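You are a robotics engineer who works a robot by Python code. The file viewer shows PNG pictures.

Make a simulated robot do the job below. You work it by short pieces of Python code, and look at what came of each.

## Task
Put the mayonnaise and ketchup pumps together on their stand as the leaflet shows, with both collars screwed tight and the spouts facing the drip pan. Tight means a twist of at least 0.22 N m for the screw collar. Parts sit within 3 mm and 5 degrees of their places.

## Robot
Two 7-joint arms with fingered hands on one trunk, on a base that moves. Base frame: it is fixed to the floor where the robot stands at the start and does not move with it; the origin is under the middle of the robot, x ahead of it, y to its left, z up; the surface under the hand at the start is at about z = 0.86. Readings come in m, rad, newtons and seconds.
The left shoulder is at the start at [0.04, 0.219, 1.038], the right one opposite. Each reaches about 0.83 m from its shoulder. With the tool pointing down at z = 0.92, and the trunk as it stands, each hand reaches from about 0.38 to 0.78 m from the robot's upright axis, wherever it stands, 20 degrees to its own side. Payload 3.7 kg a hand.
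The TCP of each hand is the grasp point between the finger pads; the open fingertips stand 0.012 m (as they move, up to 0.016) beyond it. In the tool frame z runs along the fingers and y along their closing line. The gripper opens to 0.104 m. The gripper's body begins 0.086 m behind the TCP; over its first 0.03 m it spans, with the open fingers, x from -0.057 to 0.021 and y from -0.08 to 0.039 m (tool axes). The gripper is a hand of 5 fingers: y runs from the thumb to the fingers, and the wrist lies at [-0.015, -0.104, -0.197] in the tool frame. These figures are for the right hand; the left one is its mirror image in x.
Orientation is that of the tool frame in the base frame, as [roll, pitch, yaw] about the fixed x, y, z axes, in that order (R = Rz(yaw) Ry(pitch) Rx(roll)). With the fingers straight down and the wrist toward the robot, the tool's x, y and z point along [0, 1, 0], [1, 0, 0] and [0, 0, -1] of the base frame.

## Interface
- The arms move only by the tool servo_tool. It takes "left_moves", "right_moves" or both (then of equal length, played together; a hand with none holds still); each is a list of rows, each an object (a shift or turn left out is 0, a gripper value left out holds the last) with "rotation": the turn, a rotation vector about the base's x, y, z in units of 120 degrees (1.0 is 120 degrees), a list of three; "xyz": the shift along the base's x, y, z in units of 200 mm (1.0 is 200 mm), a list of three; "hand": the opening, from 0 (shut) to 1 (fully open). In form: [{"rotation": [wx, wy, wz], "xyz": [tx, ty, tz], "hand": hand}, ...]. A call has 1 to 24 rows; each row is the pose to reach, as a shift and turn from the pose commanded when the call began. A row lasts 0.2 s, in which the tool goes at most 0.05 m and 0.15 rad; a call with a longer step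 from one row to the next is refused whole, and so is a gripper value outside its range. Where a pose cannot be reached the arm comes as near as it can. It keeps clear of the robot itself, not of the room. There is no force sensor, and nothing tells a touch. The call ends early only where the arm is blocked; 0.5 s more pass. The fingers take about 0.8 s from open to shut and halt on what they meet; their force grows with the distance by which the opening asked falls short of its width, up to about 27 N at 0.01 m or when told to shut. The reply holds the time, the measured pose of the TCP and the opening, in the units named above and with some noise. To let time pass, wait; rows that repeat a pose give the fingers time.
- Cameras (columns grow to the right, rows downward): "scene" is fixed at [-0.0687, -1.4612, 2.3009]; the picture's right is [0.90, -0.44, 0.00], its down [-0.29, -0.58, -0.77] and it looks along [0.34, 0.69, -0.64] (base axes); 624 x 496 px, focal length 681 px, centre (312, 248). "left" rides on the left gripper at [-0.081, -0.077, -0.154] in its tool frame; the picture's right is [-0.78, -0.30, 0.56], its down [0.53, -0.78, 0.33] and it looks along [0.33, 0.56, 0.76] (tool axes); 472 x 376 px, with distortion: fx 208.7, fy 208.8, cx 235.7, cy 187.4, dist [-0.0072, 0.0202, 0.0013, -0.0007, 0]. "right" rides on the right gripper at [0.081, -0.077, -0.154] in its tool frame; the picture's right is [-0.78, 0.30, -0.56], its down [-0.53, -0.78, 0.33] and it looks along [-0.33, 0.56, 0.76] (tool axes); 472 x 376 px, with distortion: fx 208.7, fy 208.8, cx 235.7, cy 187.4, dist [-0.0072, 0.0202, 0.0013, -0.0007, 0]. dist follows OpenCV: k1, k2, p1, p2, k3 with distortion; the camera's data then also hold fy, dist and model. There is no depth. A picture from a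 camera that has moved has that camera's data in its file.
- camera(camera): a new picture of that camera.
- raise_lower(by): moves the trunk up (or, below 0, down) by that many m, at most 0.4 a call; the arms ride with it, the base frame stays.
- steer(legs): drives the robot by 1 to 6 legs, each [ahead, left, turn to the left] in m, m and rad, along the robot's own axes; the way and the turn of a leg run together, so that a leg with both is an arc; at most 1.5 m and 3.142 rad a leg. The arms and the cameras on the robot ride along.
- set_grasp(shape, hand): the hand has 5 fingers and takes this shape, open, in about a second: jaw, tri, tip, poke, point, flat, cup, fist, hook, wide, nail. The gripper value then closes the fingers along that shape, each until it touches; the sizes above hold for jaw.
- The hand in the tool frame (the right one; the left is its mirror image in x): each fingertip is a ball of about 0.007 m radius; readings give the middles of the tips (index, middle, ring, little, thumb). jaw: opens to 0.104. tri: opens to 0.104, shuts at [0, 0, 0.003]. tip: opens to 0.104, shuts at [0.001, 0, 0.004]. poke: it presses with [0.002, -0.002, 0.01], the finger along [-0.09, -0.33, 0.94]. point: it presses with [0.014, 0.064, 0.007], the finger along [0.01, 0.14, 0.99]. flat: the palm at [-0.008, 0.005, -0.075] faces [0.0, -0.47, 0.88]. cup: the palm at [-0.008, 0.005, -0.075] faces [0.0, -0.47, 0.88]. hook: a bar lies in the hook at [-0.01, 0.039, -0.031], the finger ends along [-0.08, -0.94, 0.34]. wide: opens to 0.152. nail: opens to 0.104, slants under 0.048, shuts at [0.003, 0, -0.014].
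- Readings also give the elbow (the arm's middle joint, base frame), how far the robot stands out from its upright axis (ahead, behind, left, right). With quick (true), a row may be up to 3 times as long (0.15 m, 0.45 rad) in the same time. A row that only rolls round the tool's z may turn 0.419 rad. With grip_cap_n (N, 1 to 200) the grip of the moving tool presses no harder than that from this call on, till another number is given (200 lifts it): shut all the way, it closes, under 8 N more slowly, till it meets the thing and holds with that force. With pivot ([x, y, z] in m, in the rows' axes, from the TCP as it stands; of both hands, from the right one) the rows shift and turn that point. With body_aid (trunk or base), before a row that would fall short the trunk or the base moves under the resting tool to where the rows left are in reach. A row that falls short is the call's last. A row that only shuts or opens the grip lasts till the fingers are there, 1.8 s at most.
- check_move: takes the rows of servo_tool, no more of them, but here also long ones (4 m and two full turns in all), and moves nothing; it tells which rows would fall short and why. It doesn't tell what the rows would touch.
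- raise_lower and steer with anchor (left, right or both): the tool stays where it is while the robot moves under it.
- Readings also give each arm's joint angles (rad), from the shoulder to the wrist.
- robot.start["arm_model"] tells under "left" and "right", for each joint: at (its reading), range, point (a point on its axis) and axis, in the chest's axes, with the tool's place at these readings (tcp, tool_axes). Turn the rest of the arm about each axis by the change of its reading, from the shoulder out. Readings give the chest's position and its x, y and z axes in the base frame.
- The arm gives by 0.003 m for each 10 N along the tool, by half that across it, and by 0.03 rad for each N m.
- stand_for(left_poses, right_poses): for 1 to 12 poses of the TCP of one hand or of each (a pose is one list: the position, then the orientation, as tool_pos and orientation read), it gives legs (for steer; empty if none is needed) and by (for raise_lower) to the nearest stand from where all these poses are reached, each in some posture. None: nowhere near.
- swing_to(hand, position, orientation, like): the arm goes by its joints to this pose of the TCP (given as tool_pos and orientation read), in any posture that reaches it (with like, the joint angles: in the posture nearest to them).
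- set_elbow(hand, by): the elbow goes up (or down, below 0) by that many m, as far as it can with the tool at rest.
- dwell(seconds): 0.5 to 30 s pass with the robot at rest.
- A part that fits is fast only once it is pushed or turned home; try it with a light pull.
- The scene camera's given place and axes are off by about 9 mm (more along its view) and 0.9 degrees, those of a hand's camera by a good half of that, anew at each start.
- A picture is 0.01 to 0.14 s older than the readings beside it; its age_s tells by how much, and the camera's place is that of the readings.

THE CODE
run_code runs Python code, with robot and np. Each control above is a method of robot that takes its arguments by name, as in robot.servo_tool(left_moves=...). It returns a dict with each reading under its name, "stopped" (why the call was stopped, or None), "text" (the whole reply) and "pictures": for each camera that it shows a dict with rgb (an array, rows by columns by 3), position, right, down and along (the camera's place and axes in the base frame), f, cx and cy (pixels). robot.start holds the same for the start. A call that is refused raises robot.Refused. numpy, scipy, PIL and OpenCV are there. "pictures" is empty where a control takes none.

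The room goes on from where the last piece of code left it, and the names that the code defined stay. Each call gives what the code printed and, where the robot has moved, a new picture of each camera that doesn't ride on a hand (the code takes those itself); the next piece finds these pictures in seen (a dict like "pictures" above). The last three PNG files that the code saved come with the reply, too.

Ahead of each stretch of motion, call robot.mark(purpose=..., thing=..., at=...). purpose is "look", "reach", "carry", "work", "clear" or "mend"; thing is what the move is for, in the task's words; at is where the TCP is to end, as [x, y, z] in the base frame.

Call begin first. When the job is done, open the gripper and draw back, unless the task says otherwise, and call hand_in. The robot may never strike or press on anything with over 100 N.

Request:
begin()

```text
The code runs in /workdir/runs/start0.
time: 0.0
left_tool_pos: [0.2847, 0.4361, 1.14]
left_orientation: [3.141, 0.0, 1.572]
left_width: 0.1037
left_shape: jaw
left_fingertips: [[-0.0059, 0.0585, 0.0031], [0.0112, 0.0586, 0.0049], [0.0277, 0.0607, -0.0003], [0.0424, 0.0568, -0.0187], [-0.0003, -0.0595, 0.0024]]
left_joint angles: [0.747, 1.995, 0.061, 1.833, 2.021, -1.616, 0.264]
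left_elbow: [-0.0323, 0.5062, 1.1474]
right_tool_pos: [0.4202, 0.0675, 1.088]
right_orientation: [3.141, 0.0, 1.572]
right_width: 0.1036
right_shape: jaw
right_fingertips: [[0.0066, 0.0585, 0.0031], [-0.0115, 0.0596, 0.004], [-0.0287, 0.0591, -0.0004], [-0.0432, 0.0572, -0.018], [-0.0002, -0.0589, 0.0014]]
right_joint angles: [2.098, 0.103, -1.326, 1.581, -1.689, 1.801, -1.689]
right_elbow: [0.312, -0.2322, 1.2036]
trunk travel left (down, up): [-0.275, 0.196]
robot x, y, heading: [0.001, -0.0025, 0.002]
stands out: [0.497, 0.41, 0.582, 0.29]
chest position: [-0.001, 0.0026, 1.038]
chest axes: [[1.0, 0.0, -0.0002], [0.0, 1.0, -0.0022], [0.0002, 0.0022, 1.0]]
at 0 s; pictures: scene
```

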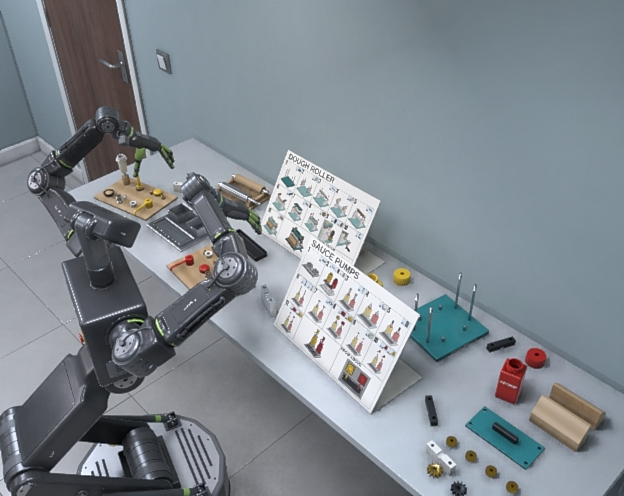

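```python
from PIL import Image
import json
print(robot.start.keys())
print(robot.start['arm_model'])
def save(p,name,s=2):
    im=Image.fromarray(p['rgb']); im=im.resize((im.width*s,im.height*s),Image.LANCZOS); im.save(name)
P={}
for c in ['scene','left','right']:
    r=robot.camera(camera=c); P[c]=r['pictures'][c]; save(P[c],c+'.png',3 if c!='scene' else 2)
    print({k:v for k,v in P[c].items() if k!='rgb'})
```

```text
dict_keys(['stopped', 'text', 'time', 'left_tool_pos', 'left_orientation', 'left_width', 'left_shape', 'left_fingertips', 'left_joint angles', 'left_elbow', 'right_tool_pos', 'right_orientation', 'right_width', 'right_shape', 'right_fingertips', 'right_joint angles', 'right_elbow', 'trunk travel left (down, up)', 'robot x, y, heading', 'stands out', 'chest position', 'chest axes', 'pictures', 'arm_model'])
{'left': {'at': [0.74735, 1.99439, 0.06144, 1.83277, 2.02074, -1.61652, 0.26285], 'range': [[-1.15192, 2.96706], [-0.40143, 2.56563], [-2.56563, 2.56563], [0.03491, 2.51327], [-2.86234, 2.86234], [-2.00713, 2.00713], [-3.00197, 3.00197]], 'point': [[0.0398, 0.1483, 0.0009], [0.0398, 0.2168, 0.0011], [0.0133, 0.3035, 0.03], [-0.0349, 0.5053, 0.1117], [0.0329, 0.4982, 0.1791], [0.1807, 0.446, 0.3018], [0.2139, 0.4462, 0.2579]], 'axis': [[0.0, -1.0, -0.0022], [0.7334, -0.0015, 0.6798], [0.2794, -0.911, -0.3035], [0.6636, 0.4116, -0.6247], [-0.7427, 0.2618, -0.6164], [-0.2074, -0.9651, -0.1601], [-0.6021, -0.003, 0.7984]], 'slides': [False, False, False, False, False, False, False], 'tcp': [0.2853, 0.4318, 0.1045], 'tool_axes': [[0.0, 1.0, 0.0038], [1.0, 0.0, 0.0003], [0.0003, 0.0038, -1.0]]}, 'right': {'at': [2.09841, 0.10263, -1.32628, 1.58144, -1.68896, 1.8017, -1.68965], 'range': [[-1.15192, 2.96706], [-0.40143, 2.56563], [-2.56563, 2.56563], [0.03491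, 2.51327], [-2.86234, 2.86234], [-2.00713, 2.00713], [-3.00197, 3.00197]], 'point': [[0.0398, -0.1529, 0.0003], [0.0398, -0.2214, 0.0001], [0.1216, -0.2313, 0.0478], [0.3117, -0.235, 0.1642], [0.3247, -0.1464, 0.1982], [0.3156, 0.0459, 0.2492], [0.3488, 0.046, 0.2052]], 'axis': [[0.0, -1.0, -0.0022], [0.5036, 0.0019, -0.8639], [0.8594, -0.1035, 0.5007], [-0.5101, -0.2426, 0.8252], [-0.0452, 0.9656, 0.2559], [-0.7928, 0.1211, -0.5973], [0.602, 0.0028, -0.7985]], 'slides': [False, False, False, False, False, False, False], 'tcp': [0.4201, 0.0616, 0.052], 'tool_axes': [[0.0003, 1.0, 0.0038], [1.0, -0.0003, 0.0002], [0.0002, 0.0038, -1.0]]}}
{'position': array([-0.0687, -1.4612,  2.3009]), 'right': array([ 0.8963, -0.4435,  0.    ]), 'down': array([-0.2854, -0.5767, -0.7655]), 'along': array([ 0.3395,  0.6861, -0.6434]), 'f': 681.4, 'cx': 312.0, 'cy': 248.0, 'age_s': 0.04}
{'position': array([0.2096, 0.3549, 1.295 ]), 'right': array([-0.2968, -0.7762, -0.5562]), 'down': array([-0.7773,  0.5347, -0.3313]), 'along': array([ 0.5546,  0.334 , -0.7622]), 'f': 208.7, 'cx': 235.7, 'cy': 187.4, 'fy': 208.8, 'dist': array([-0.0072,  0.0202,  0.0013, -0.0007,  0.    ]), 'model': 'radial', 'age_s': 0.052}
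{'position': array([0.3437, 0.1468, 1.2437]), 'right': array([ 0.2968, -0.7746,  0.5585]), 'down': array([-0.7762, -0.5364, -0.3315]), 'along': array([ 0.5564, -0.3351, -0.7604]), 'f': 208.7, 'cx': 235.7, 'cy': 187.4, 'fy': 208.8, 'dist': array([-0.0072,  0.0202,  0.0013, -0.0007,  0.    ]), 'model': 'radial', 'age_s': 0.038}
at 0 s; pictures: scene.png, left.png, right.png
```

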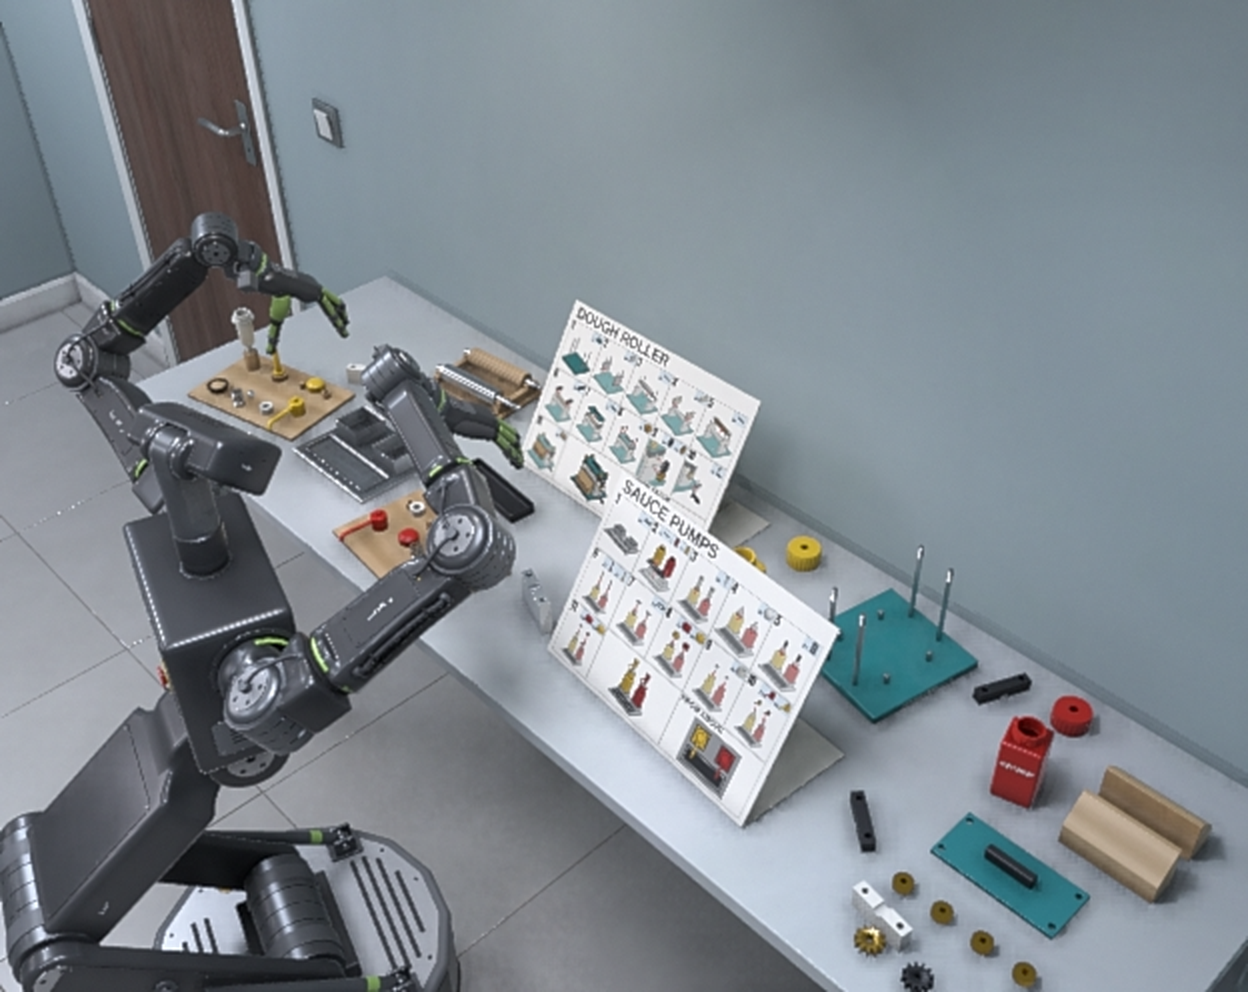

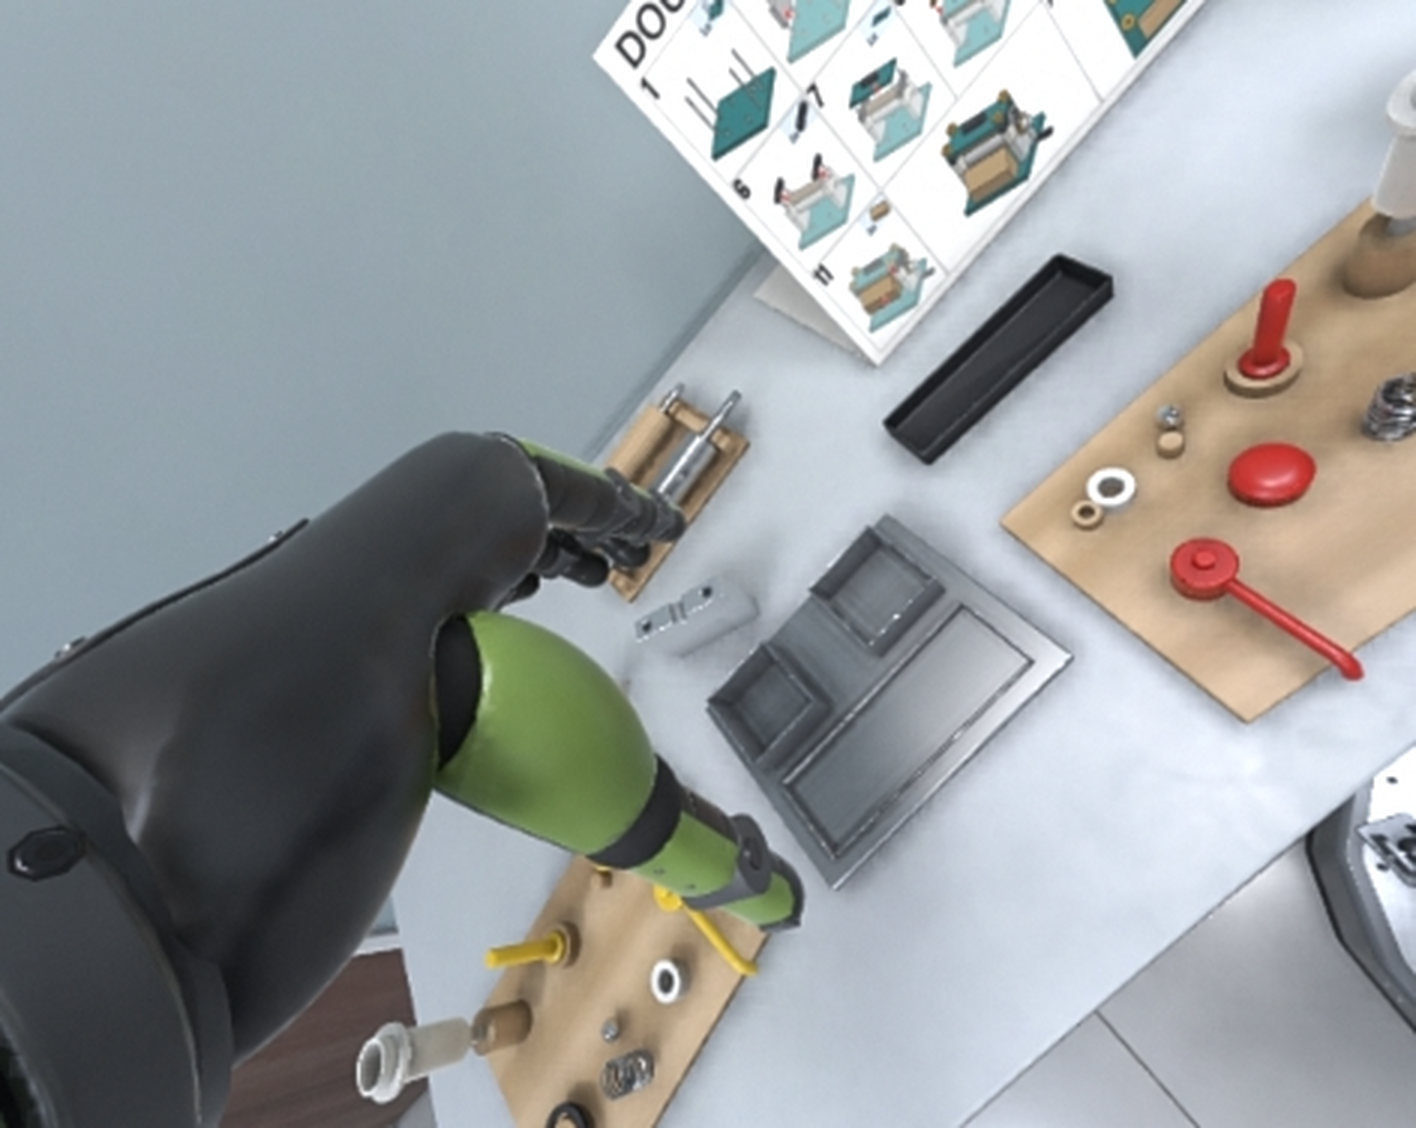

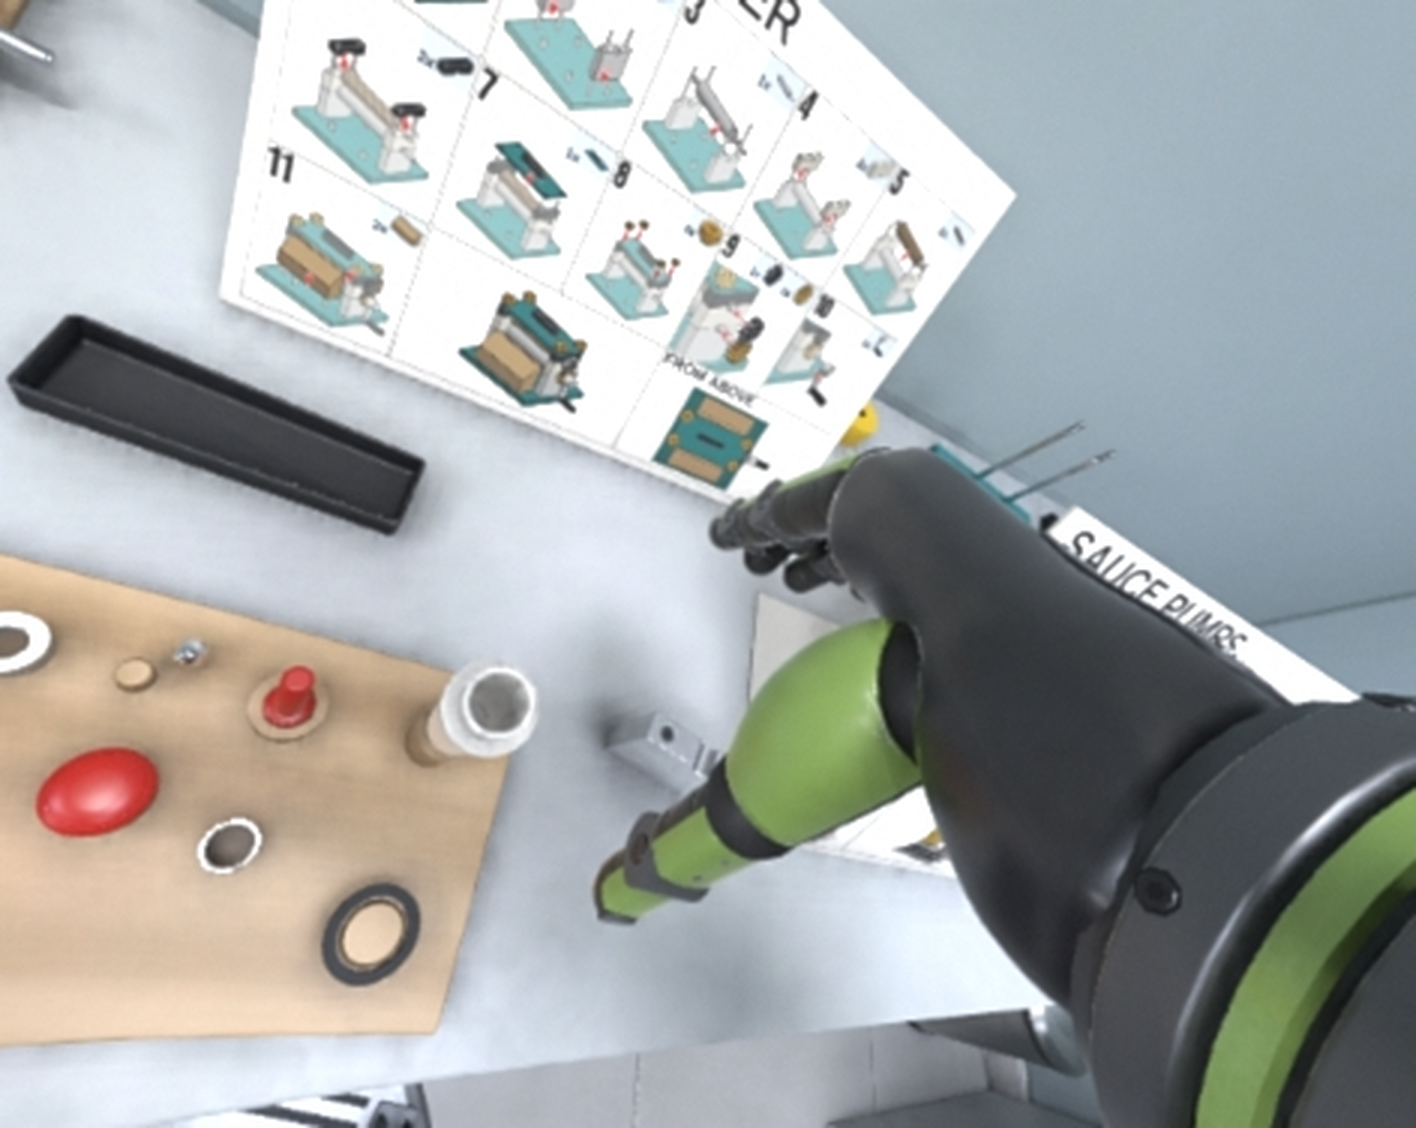

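```python
import cv2
from scipy.spatial.transform import Rotation as Rot
def avgpic(c,n=8):
    ps=[robot.camera(camera=c)['pictures'][c] for _ in range(n)]
    p=dict(ps[-1]); p['rgb']=np.mean([q['rgb'].astype(float) for q in ps],0).round().astype(np.uint8); return p
def crop(p,box,name,s=6,grid=0):
    x0,y0,x1,y1=box
    im=Image.fromarray(p['rgb']).crop(box).resize(((x1-x0)*s,(y1-y0)*s),Image.BICUBIC)
    if grid:
        from PIL import ImageDraw
        d=ImageDraw.Draw(im)
        for x in range((x0//grid+1)*grid,x1,grid):
            d.line([((x-x0+.5)*s,0),((x-x0+.5)*s,8)],fill=(255,0,255)); d.text(((x-x0+.5)*s+2,8),str(x),fill=(255,0,255))
        for y in range((y0//grid+1)*grid,y1,grid):
            d.line([(0,(y-y0+.5)*s),(8,(y-y0+.5)*s)],fill=(255,0,255)); d.text((10,(y-y0+.5)*s-4),str(y),fill=(255,0,255))
    im.save(name)
def ray(p,u,v):
    if 'dist' in p:
        K=np.array([[p['f'],0,p['cx']],[0,p['fy'],p['cy']],[0,0,1]])
        x,y=cv2.undistortPoints(np.array([[[u,v]]],float),K,np.array(p['dist'],float))[0,0]
    else: x,y=(u-p['cx'])/p['f'],(v-p['cy'])/p['f']
    d=x*np.array(p['right'])+y*np.array(p['down'])+np.array(p['along']); return d/np.linalg.norm(d)
def atz(p,u,v,z):
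    d=ray(p,u,v); o=np.array(p['position']); return o+d*(z-o[2])/d[2]
def proj(p,X):
    X=np.atleast_2d(X)-np.array(p['position'])
    c=np.stack([X@p['right'],X@p['down'],X@p['along']],1)
    x=c[:,0]/c[:,2]; y=c[:,1]/c[:,2]
    if 'dist' in p:
        k1,k2,p1,p2,k3=p['dist']; r2=x*x+y*y; a=1+k1*r2+k2*r2*r2
        x,y=x*a+2*p1*x*y+p2*(r2+2*x*x), y*a+p1*(r2+2*y*y)+2*p2*x*y
    return np.stack([p['f']*x+p['cx'],p.get('fy',p['f'])*y+p['cy']],1).squeeze()
def tri(*obs):
    A=np.zeros((3,3));b=np.zeros(3)
    for p,u,v in obs:
        d=ray(p,u,v);M=np.eye(3)-np.outer(d,d);A+=M;b+=M@np.array(p['position'])
    X=np.linalg.solve(A,b)
    return X,[np.round(proj(p,X)-[u,v],1) for p,u,v in obs]
np.set_printoptions(precision=4,suppress=True,linewidth=160)
S0=avgpic('scene',12); L0=avgpic('left',6); R0=avgpic('right',6)
crop(S0,(265,225,430,420),'a.png',7)
crop(S0,(80,120,290,330),'b.png',7,10)
crop(S0,(350,240,624,496),'c.png',5,10)
print(robot.camera(camera='scene')['time'])
```

```text
Traceback (most recent call last):
  File "code2", line 45, in <module>
    print(robot.camera(camera='scene')['time'])
          ~~~~~~~~~~~~~~~~~~~~~~~~~~~~^^^^^^^^
KeyError: 'time'
at 0 s; pictures: a.png, b.png, c.png
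```

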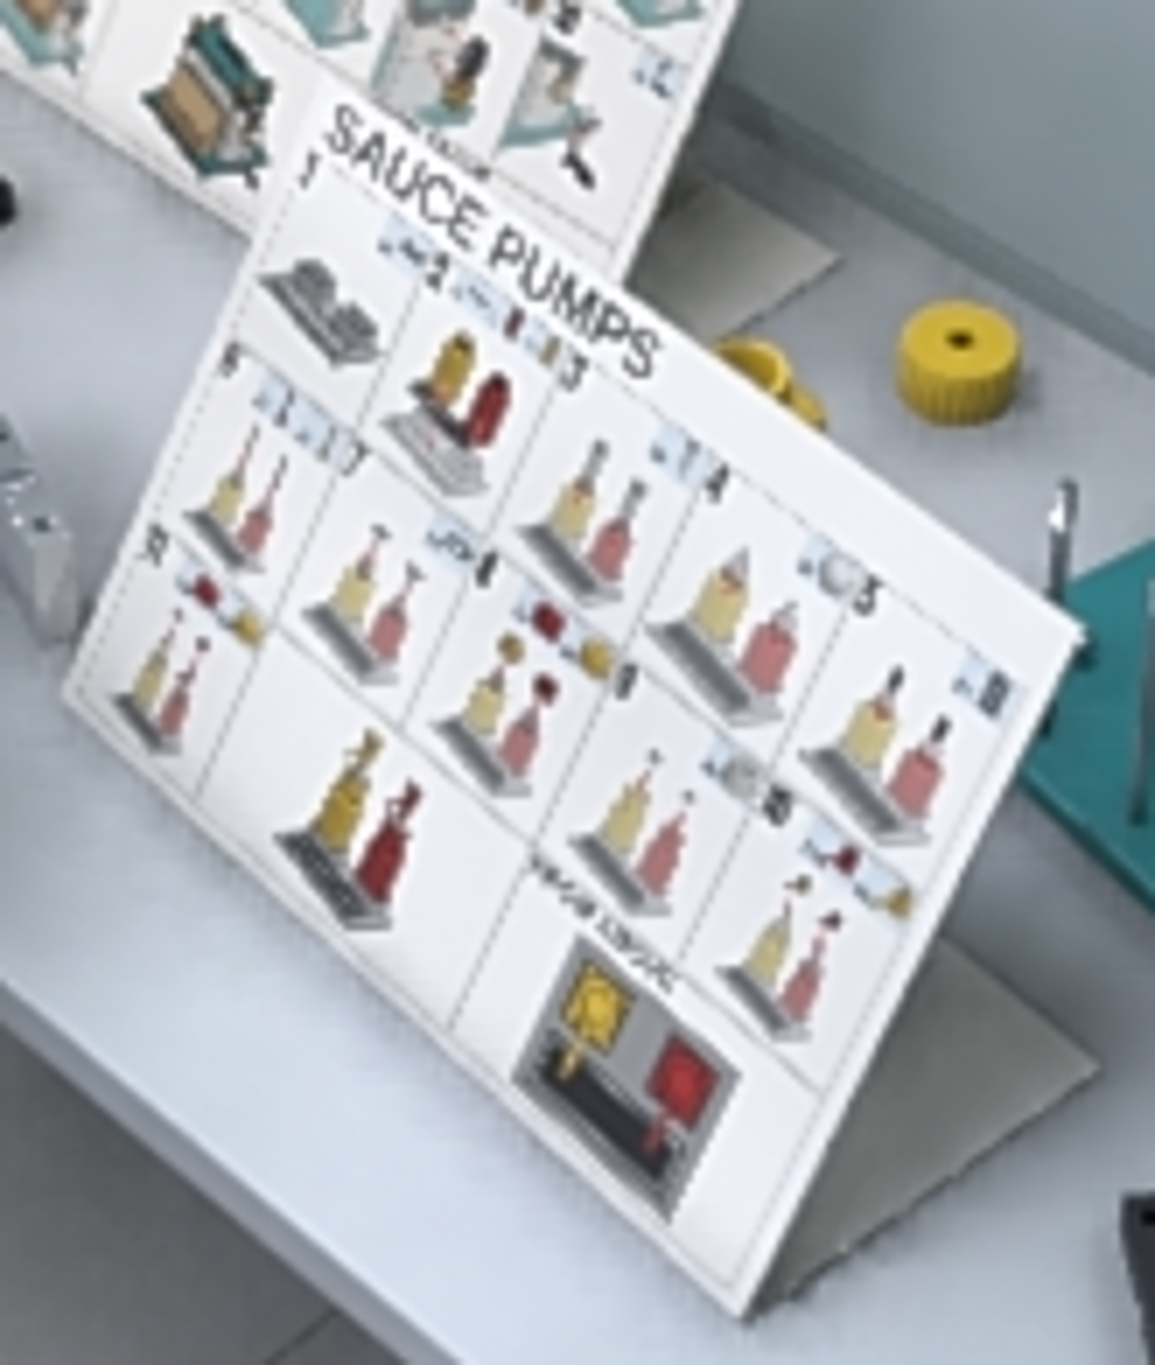

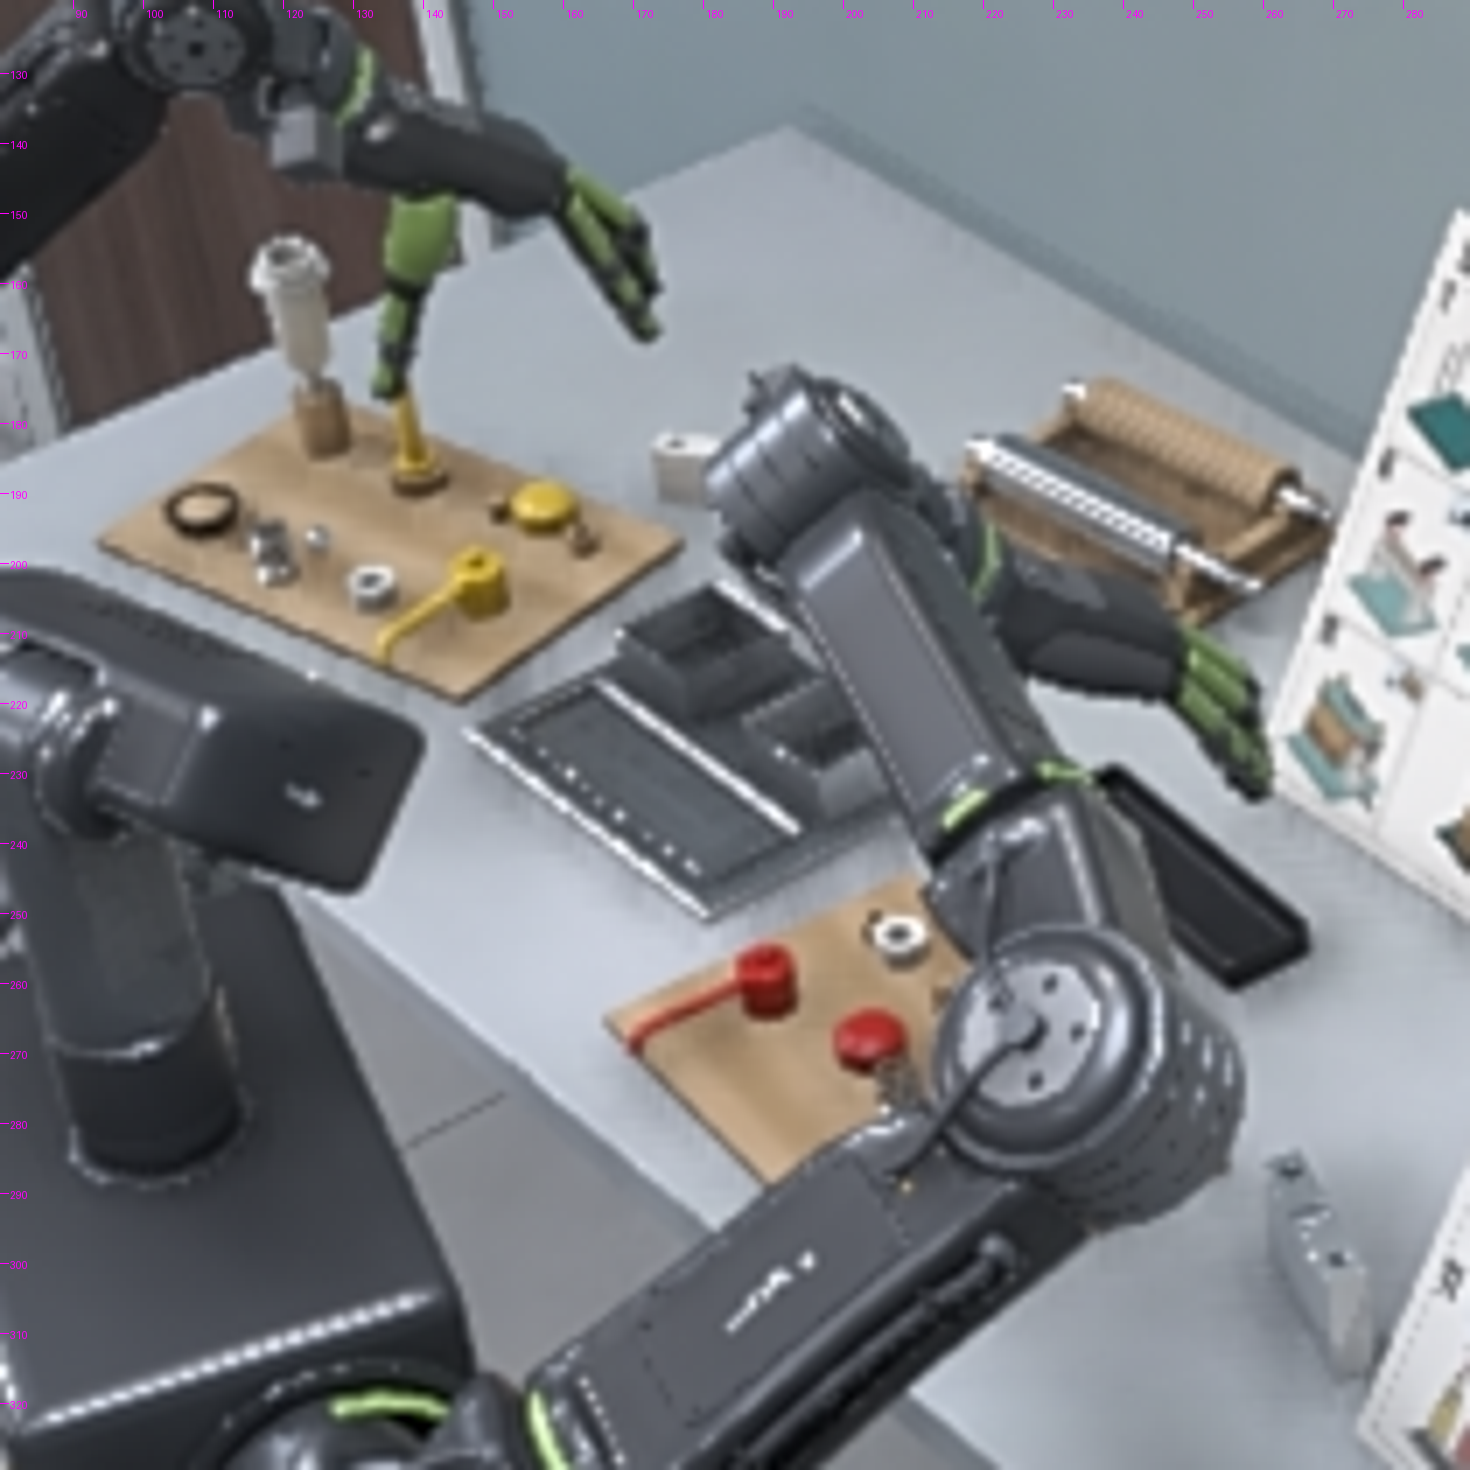

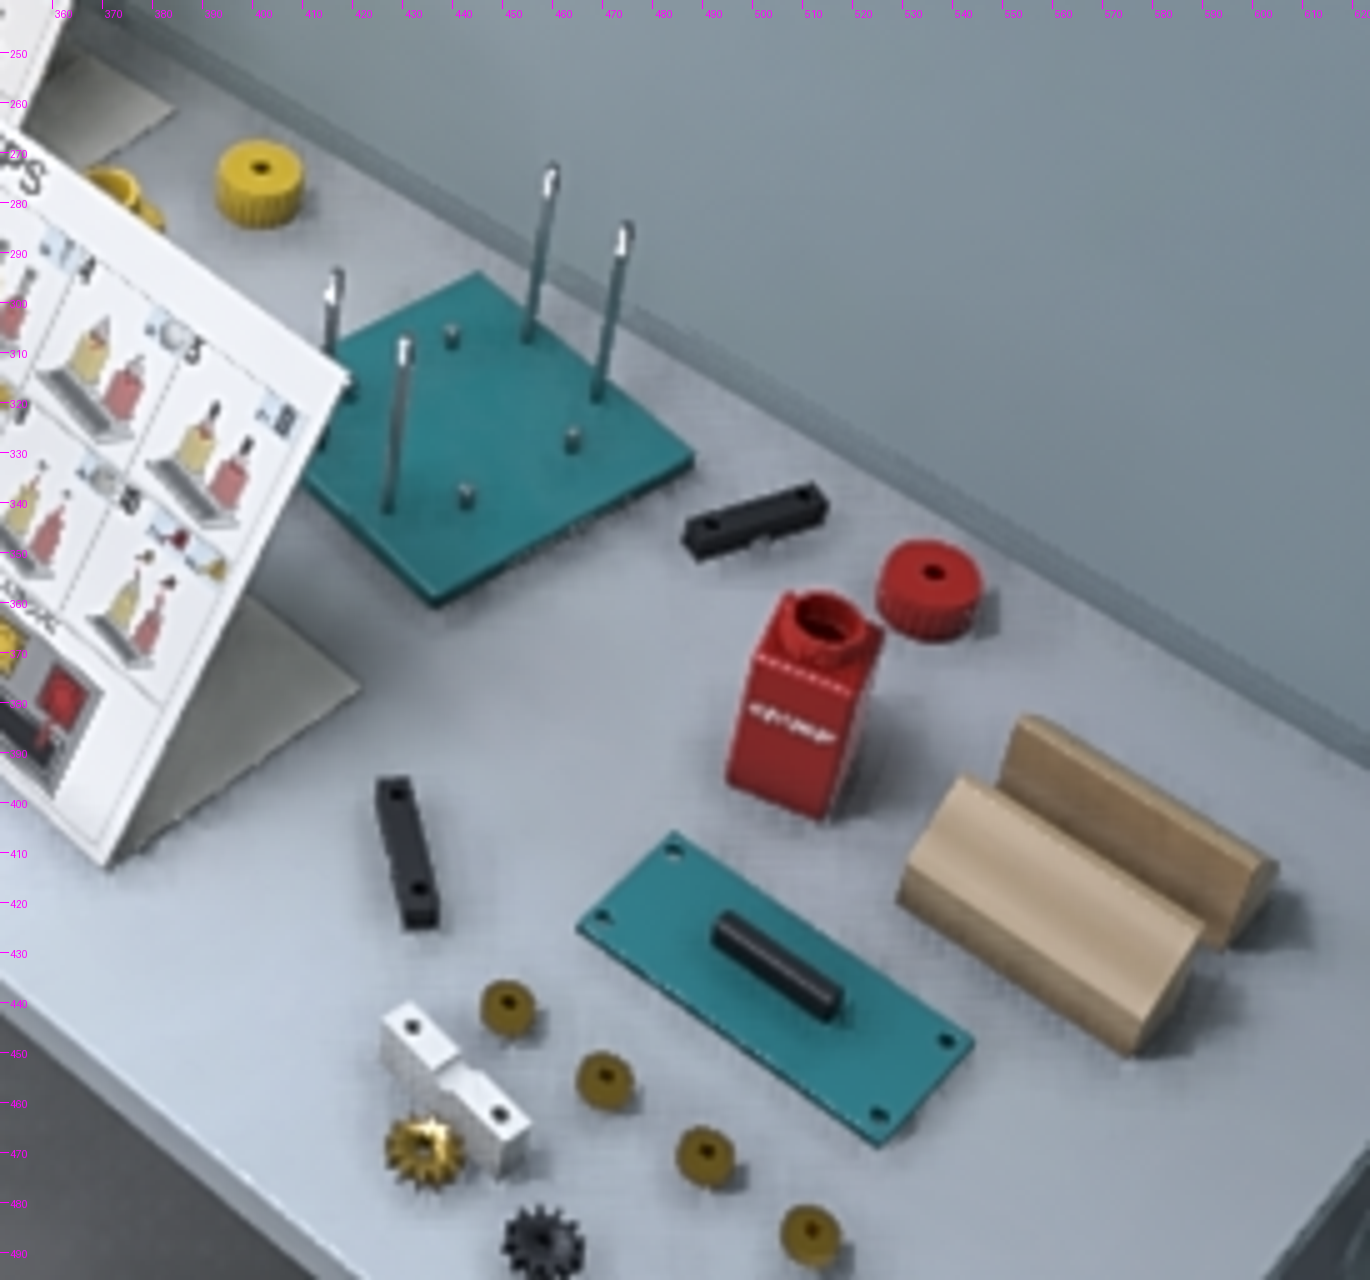

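```python
Z=0.86
def sc(u,v,z=Z): return atz(S0,u,v,z)
pts={'table near1':(352,441),'table near2':(420,494),'table near0':(125,249),'table farcorner':(192,137),'table far':(620,395),
'leaf BL':(273.5,323),'leaf BR':(371,412.5),'leaf foot':(421,376.5),'dough BL':(261,231),'dough foot':(384,261.5),
'ycollar bottom':(401.3,280),'rcollar bottom':(535,361),'ketchup FL':(495,395.5),'ketchup FR':(514,403),'stand FL':(146.5,224.5),'stand FR':(180.5,250.5),
'yboard1':(93,197),'yboard2':(145,219.5),'yboard3':(177,197),'rboard':(166,265),'pan':(255.5,260),'pan2':(266.5,255)}
for k,(u,v) in pts.items(): print(k,sc(u,v))
print('left cam')
for k,(u,v) in {'stand FL':(836,888),'stand FR':(1072,657),'stand BR':(888,515),'rboard1':(1248,721),'rboard2':(1003,523),'pan':(930,462),'pan2':(1112,295),'doughBL':(877,365),'edge':(1100,1010),'edge2':(1400,770)}.items(): print(k,atz(L0,u/3-.33,v/3-.33,Z))
print('right cam')
for k,(u,v) in {'rboard':(437,1033),'pan':(392,532),'pan2':(15,400),'doughBL':(222,298),'edge':(640,1055),'edge2':(1030,1010),'foot':(758,595)}.items(): print(k,atz(R0,u/3-.33,v/3-.33,Z))
print(tri((S0,180.5,250.5),(L0,1072/3-.33,657/3-.33)))
print(tri((S0,146.5,224.5),(L0,836/3-.33,888/3-.33)))
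print(tri((S0,166,265),(L0,1248/3-.33,721/3-.33)))
print(tri((R0,222/3-.33,298/3-.33),(L0,877/3-.33,365/3-.33)))
print(tri((R0,97/3-.33,790/3-.33),(L0,1271/3-.33,473/3-.33)))
print(tri((R0,297/3-.33,678/3-.33),(L0,1281/3-.33,288/3-.33)))
```

```text
table near1 [ 0.4527 -0.6292  0.86  ]
table near2 [ 0.5243 -0.8226  0.86  ]
table near0 [0.1394 0.3429 0.86  ]
table farcorner [0.5651 0.9227 0.86  ]
table far [ 1.1486 -0.8175  0.86  ]
leaf BL [ 0.4411 -0.1787  0.86  ]
leaf BR [ 0.5371 -0.5766  0.86  ]
leaf foot [ 0.7161 -0.5349  0.86  ]
dough BL [0.5765 0.2322 0.86  ]
dough foot [ 0.8689 -0.0876  0.86  ]
ycollar bottom [ 0.8721 -0.1867  0.86  ]
rcollar bottom [ 1.0265 -0.6282  0.86  ]
ketchup FL [ 0.8546 -0.6738  0.86  ]
ketchup FR [ 0.8836 -0.7149  0.86  ]
stand FL [0.2387 0.4391 0.86  ]
stand FR [0.3003 0.2548 0.86  ]
yboard1 [0.1103 0.6821 0.86  ]
yboard2 [0.2419 0.4688 0.86  ]
yboard3 [0.3819 0.5477 0.86  ]
rboard [0.2365 0.2064 0.86  ]
pan [0.502  0.1022 0.86  ]
pan2 [0.5435 0.1092 0.86  ]
left cam
stand FL [0.2476 0.5427 0.86  ]
stand FR [0.3115 0.3405 0.86  ]
stand BR [0.4663 0.3886 0.86  ]
rboard1 [0.2446 0.2897 0.86  ]
rboard2 [0.4111 0.326  0.86  ]
pan [0.4857 0.3413 0.86  ]
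pan2 [0.519  0.1791 0.86  ]
doughBL [0.598  0.3304 0.86  ]
edge [0.152  0.4294 0.86  ]
edge2 [0.2049 0.2562 0.86  ]
right cam
rboard [0.2983 0.0232 0.86  ]
pan [0.5104 0.1777 0.86  ]
pan2 [0.474  0.3388 0.86  ]
doughBL [0.5828 0.325  0.86  ]
edge [ 0.3149 -0.0914  0.86  ]
edge2 [ 0.4298 -0.4536  0.86  ]
foot [ 0.6268 -0.0753  0.86  ]
(array([0.3228, 0.3383, 0.7909]), [array([ 1.2, -0.6]), array([1.4, 2. ])])
(array([0.2606, 0.5924, 0.7439]), [array([-0.8,  0.1]), array([-0.3, -1.3])])
(array([0.2499, 0.2801, 0.7963]), [array([-0., -0.]), array([-0.1, -0.1])])
(array([0.5887, 0.3284, 0.8615]), [array([ 0.4, -3.8]), array([2.1, 1.4])])
(array([0.3448, 0.2041, 0.8804]), [array([ 0.2, -2.1]), array([1.9, 0.4])])
(array([0.4012, 0.1668, 0.9466]), [array([ 0.1, -2.2]), array([2.2, 0.4])])
at 0 s; pictures: none, as the robot has not moved
```

```python
ST=dict(robot.start)
def toolR(st,h): return Rot.from_euler('xyz',st[h+'_orientation']).as_matrix()
def tips(st,h): return np.array(st[h+'_tool_pos'])+np.array(st[h+'_fingertips'])@toolR(st,h).T
for h in ['left','right']:
    print(h,proj(S0,tips(ST,h)))
print(proj(L0,tips(ST,'left'))*3); print(proj(R0,tips(ST,'right'))*3)
from PIL import ImageDraw
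def overlay(p,box,name,pts=(),s=6,lines=(),grid=10):
    crop(p,box,name,s,grid)
    im=Image.open(name); d=ImageDraw.Draw(im); x0,y0=box[:2]
    for X in pts:
        u,v=proj(p,X); x,y=(u-x0+.5)*s,(v-y0+.5)*s
        d.line([(x-5,y),(x+5,y)],fill=(0,255,255)); d.line([(x,y-5),(x,y+5)],fill=(0,255,255))
    for Ls in lines:
        uv=proj(p,np.array(Ls)); d.line([((u-x0+.5)*s,(v-y0+.5)*s) for u,v in uv],fill=(0,255,0))
    im.save(name)
overlay(S0,(80,120,290,260),'a.png',list(tips(ST,'left'))+list(tips(ST,'right')),7)
overlay(L0,(150,130,330,330),'b.png',list(tips(ST,'left')),6)
overlay(R0,(150,130,330,330),'c.png',list(tips(ST,'right')),6)
```

```text
left [[165.6296 149.0987]
 [164.1621 147.0441]
 [163.0592 143.0925]
 [159.7484 136.321 ]
 [128.8365 156.9338]]
right [[247.8553 210.6361]
 [250.5515 214.0861]
 [252.5534 216.1189]
 [253.5282 214.1875]
 [211.1498 222.2764]]
[[677.9208 530.3197]
 [644.8971 558.0405]
 [601.1099 573.0753]
 [536.8841 587.4956]
 [788.2783 897.7815]]
[[728.8598 524.6785]
 [766.252  551.0395]
 [808.2937 573.3551]
 [870.9139 583.5804]
 [622.9646 888.6151]]
at 0 s; pictures: a.png, b.png, c.png
```

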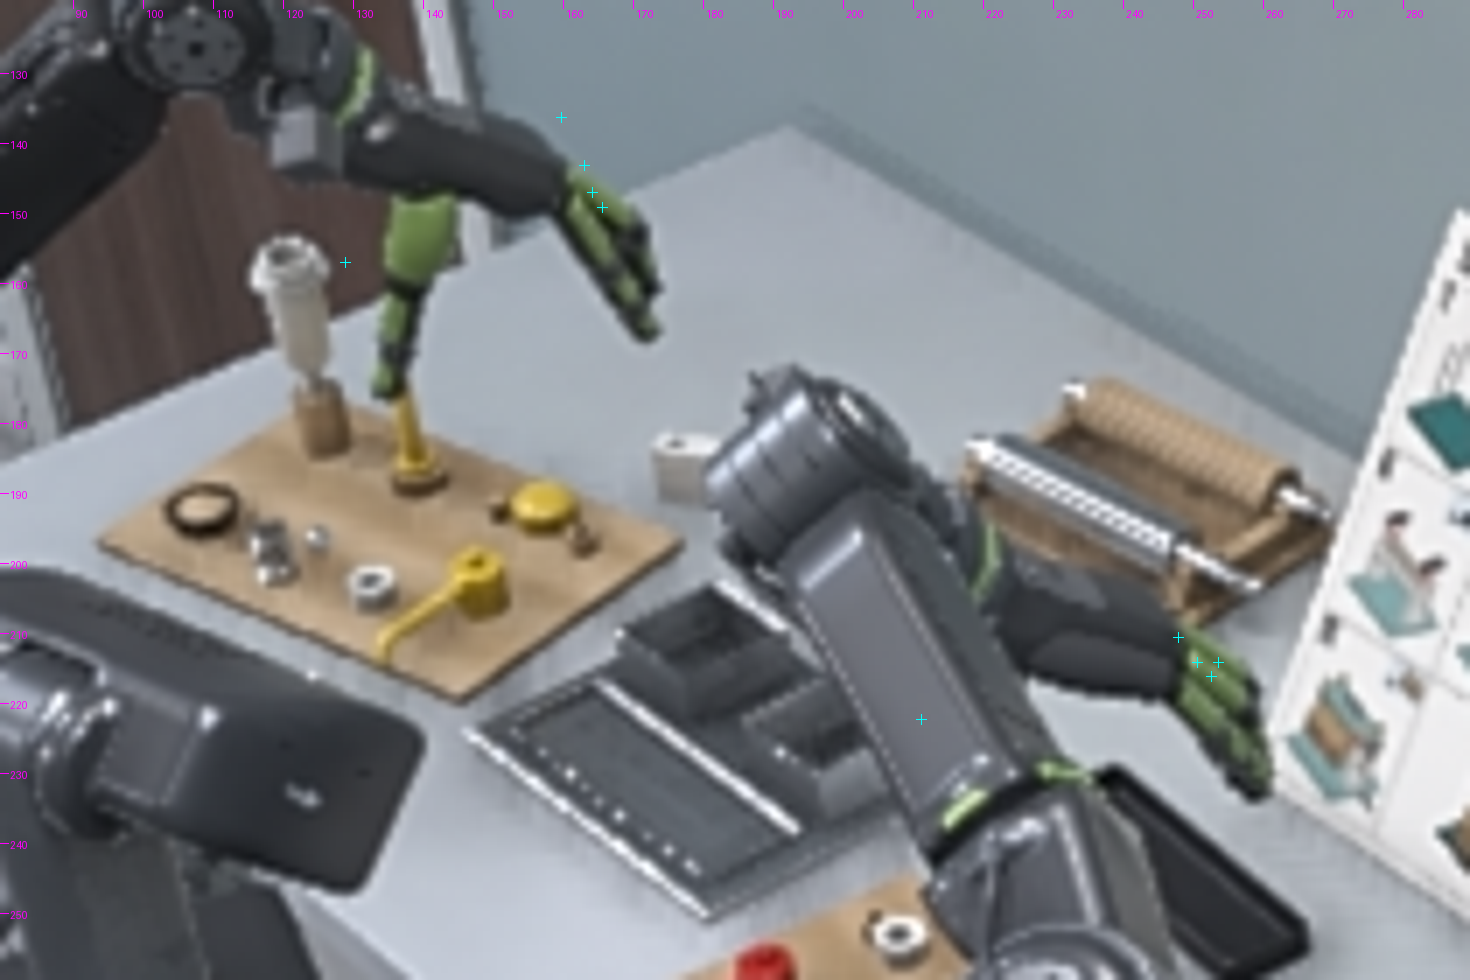

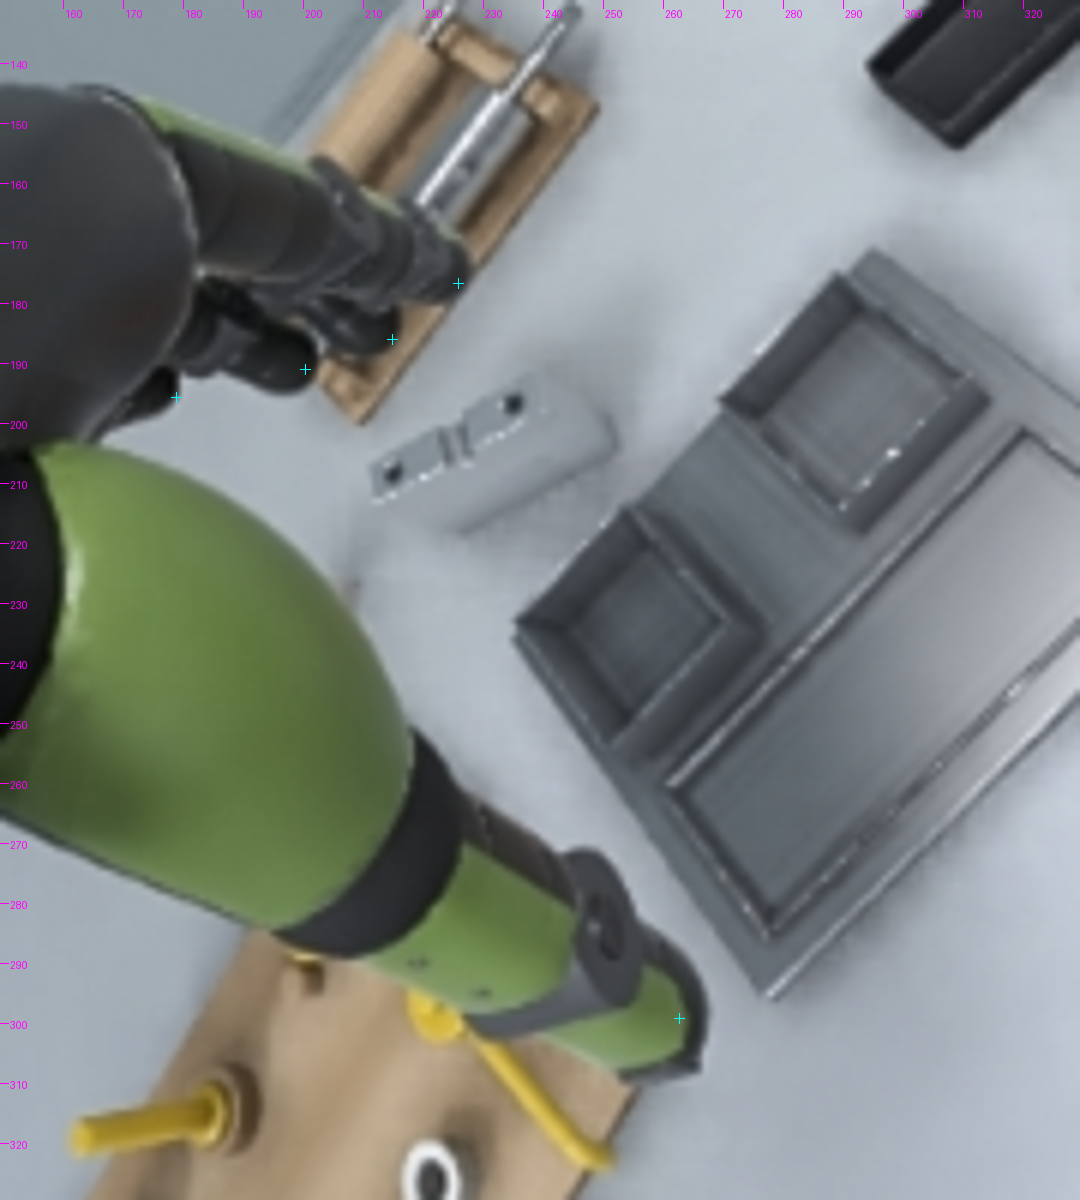

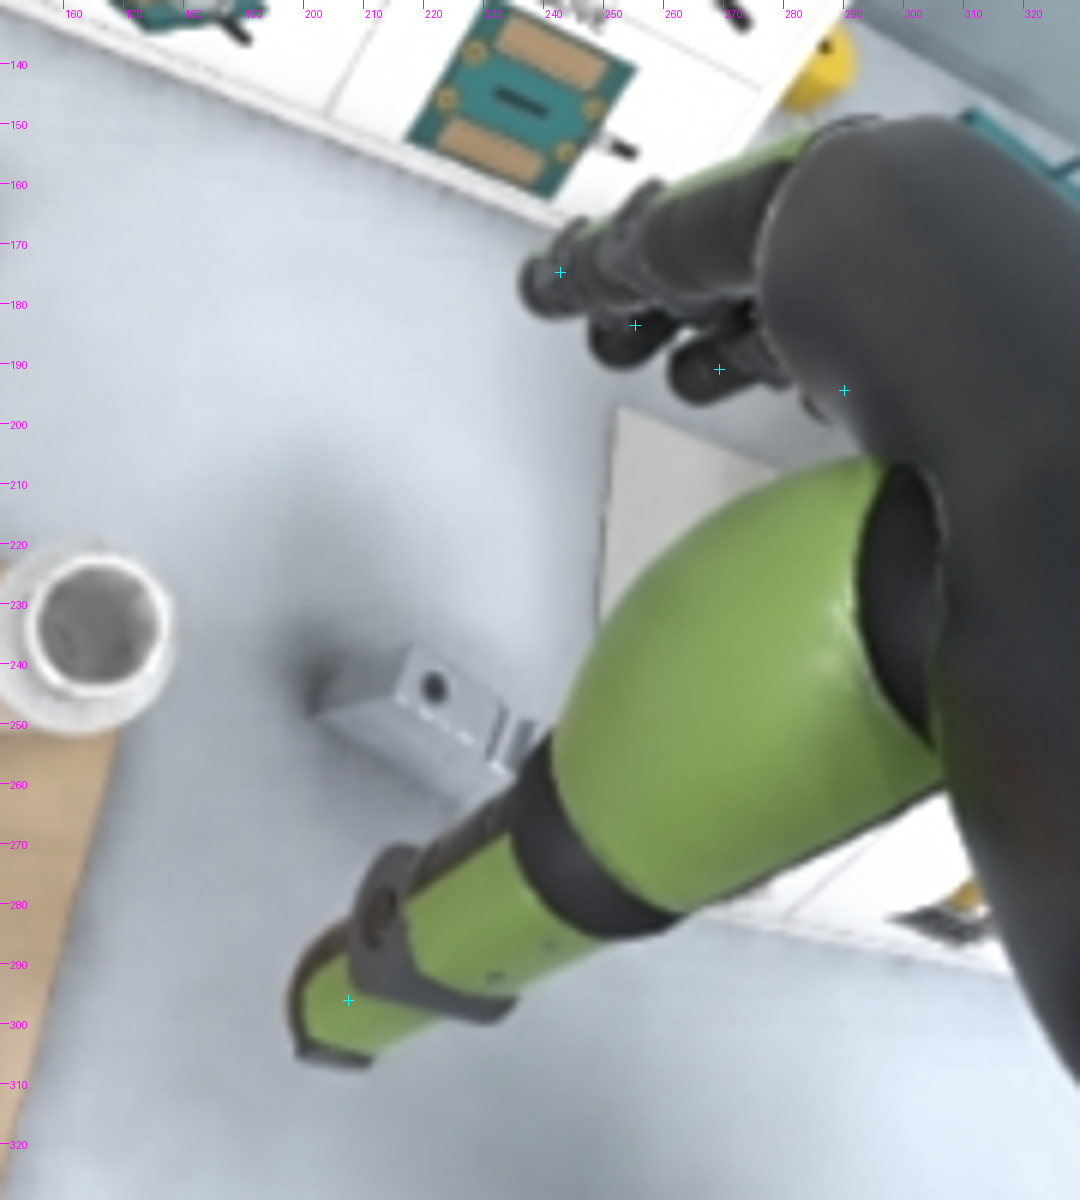

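```python
import time
t0=time.time()
for i in range(4):
    r=robot.camera(camera='left'); p=r['pictures']['left']; print(p['position'],p['along'],p['age_s'])
print(time.time()-t0, r.keys(), r['text'])
a=robot.camera(camera='left')['pictures']['left']['rgb'].astype(float); b=robot.camera(camera='left')['pictures']['left']['rgb'].astype(float); print((a-b).std())
import os; print(os.cpu_count()); print(cv2.__version__, hasattr(cv2,'SIFT_create'))
print([m for m in dir(robot) if not m.startswith('_')])
r=robot.check_move(right_moves=[{'xyz':[0,0,0.1]}]); print(r)
```

```text
[0.2096 0.3549 1.295 ] [ 0.5546  0.334  -0.7622] 0.052
[0.2096 0.3549 1.295 ] [ 0.5546  0.334  -0.7622] 0.052
[0.2096 0.3549 1.295 ] [ 0.5546  0.334  -0.7622] 0.052
[0.2096 0.3549 1.295 ] [ 0.5546  0.334  -0.7622] 0.052
1.541731595993042 dict_keys(['stopped', 'text', 'taken', 'pictures']) taken
2.3558851472021813
2
4.12.0 True
['Refused', 'start']
{'stopped': None, 'text': 'every row is in reach\nright fingertips at the last pose, as now bent (base frame): [[0.478, 0.071, 1.106], [0.479, 0.054, 1.105], [0.479, 0.037, 1.109], [0.477, 0.022, 1.128], [0.361, 0.065, 1.107]]', 'every row is in reach': '', 'right fingertips at the last pose, as now bent (base frame)': [[0.478, 0.071, 1.106], [0.479, 0.054, 1.105], [0.479, 0.037, 1.109], [0.477, 0.022, 1.128], [0.361, 0.065, 1.107]], 'pictures': {}}
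at 0 s; pictures: scene
```

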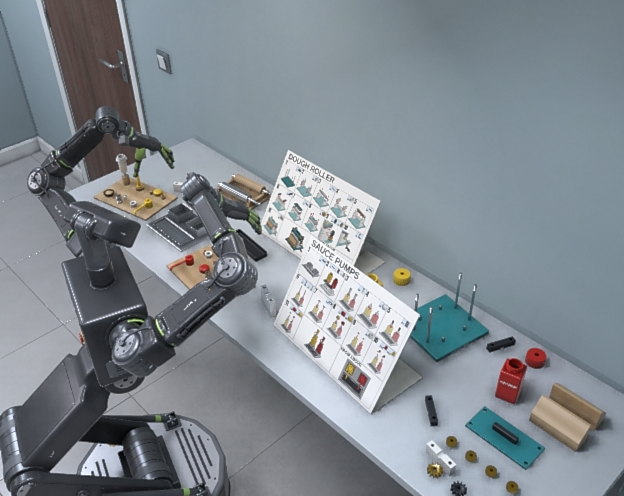

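```python
crop(L0,(280,10,472,250),'a.png',6,10)
crop(R0,(0,80,200,360),'b.png',5,10)
crop(L0,(100,260,300,376),'c.png',7,10)
```

```text
at 0 s; pictures: a.png, b.png, c.png
```

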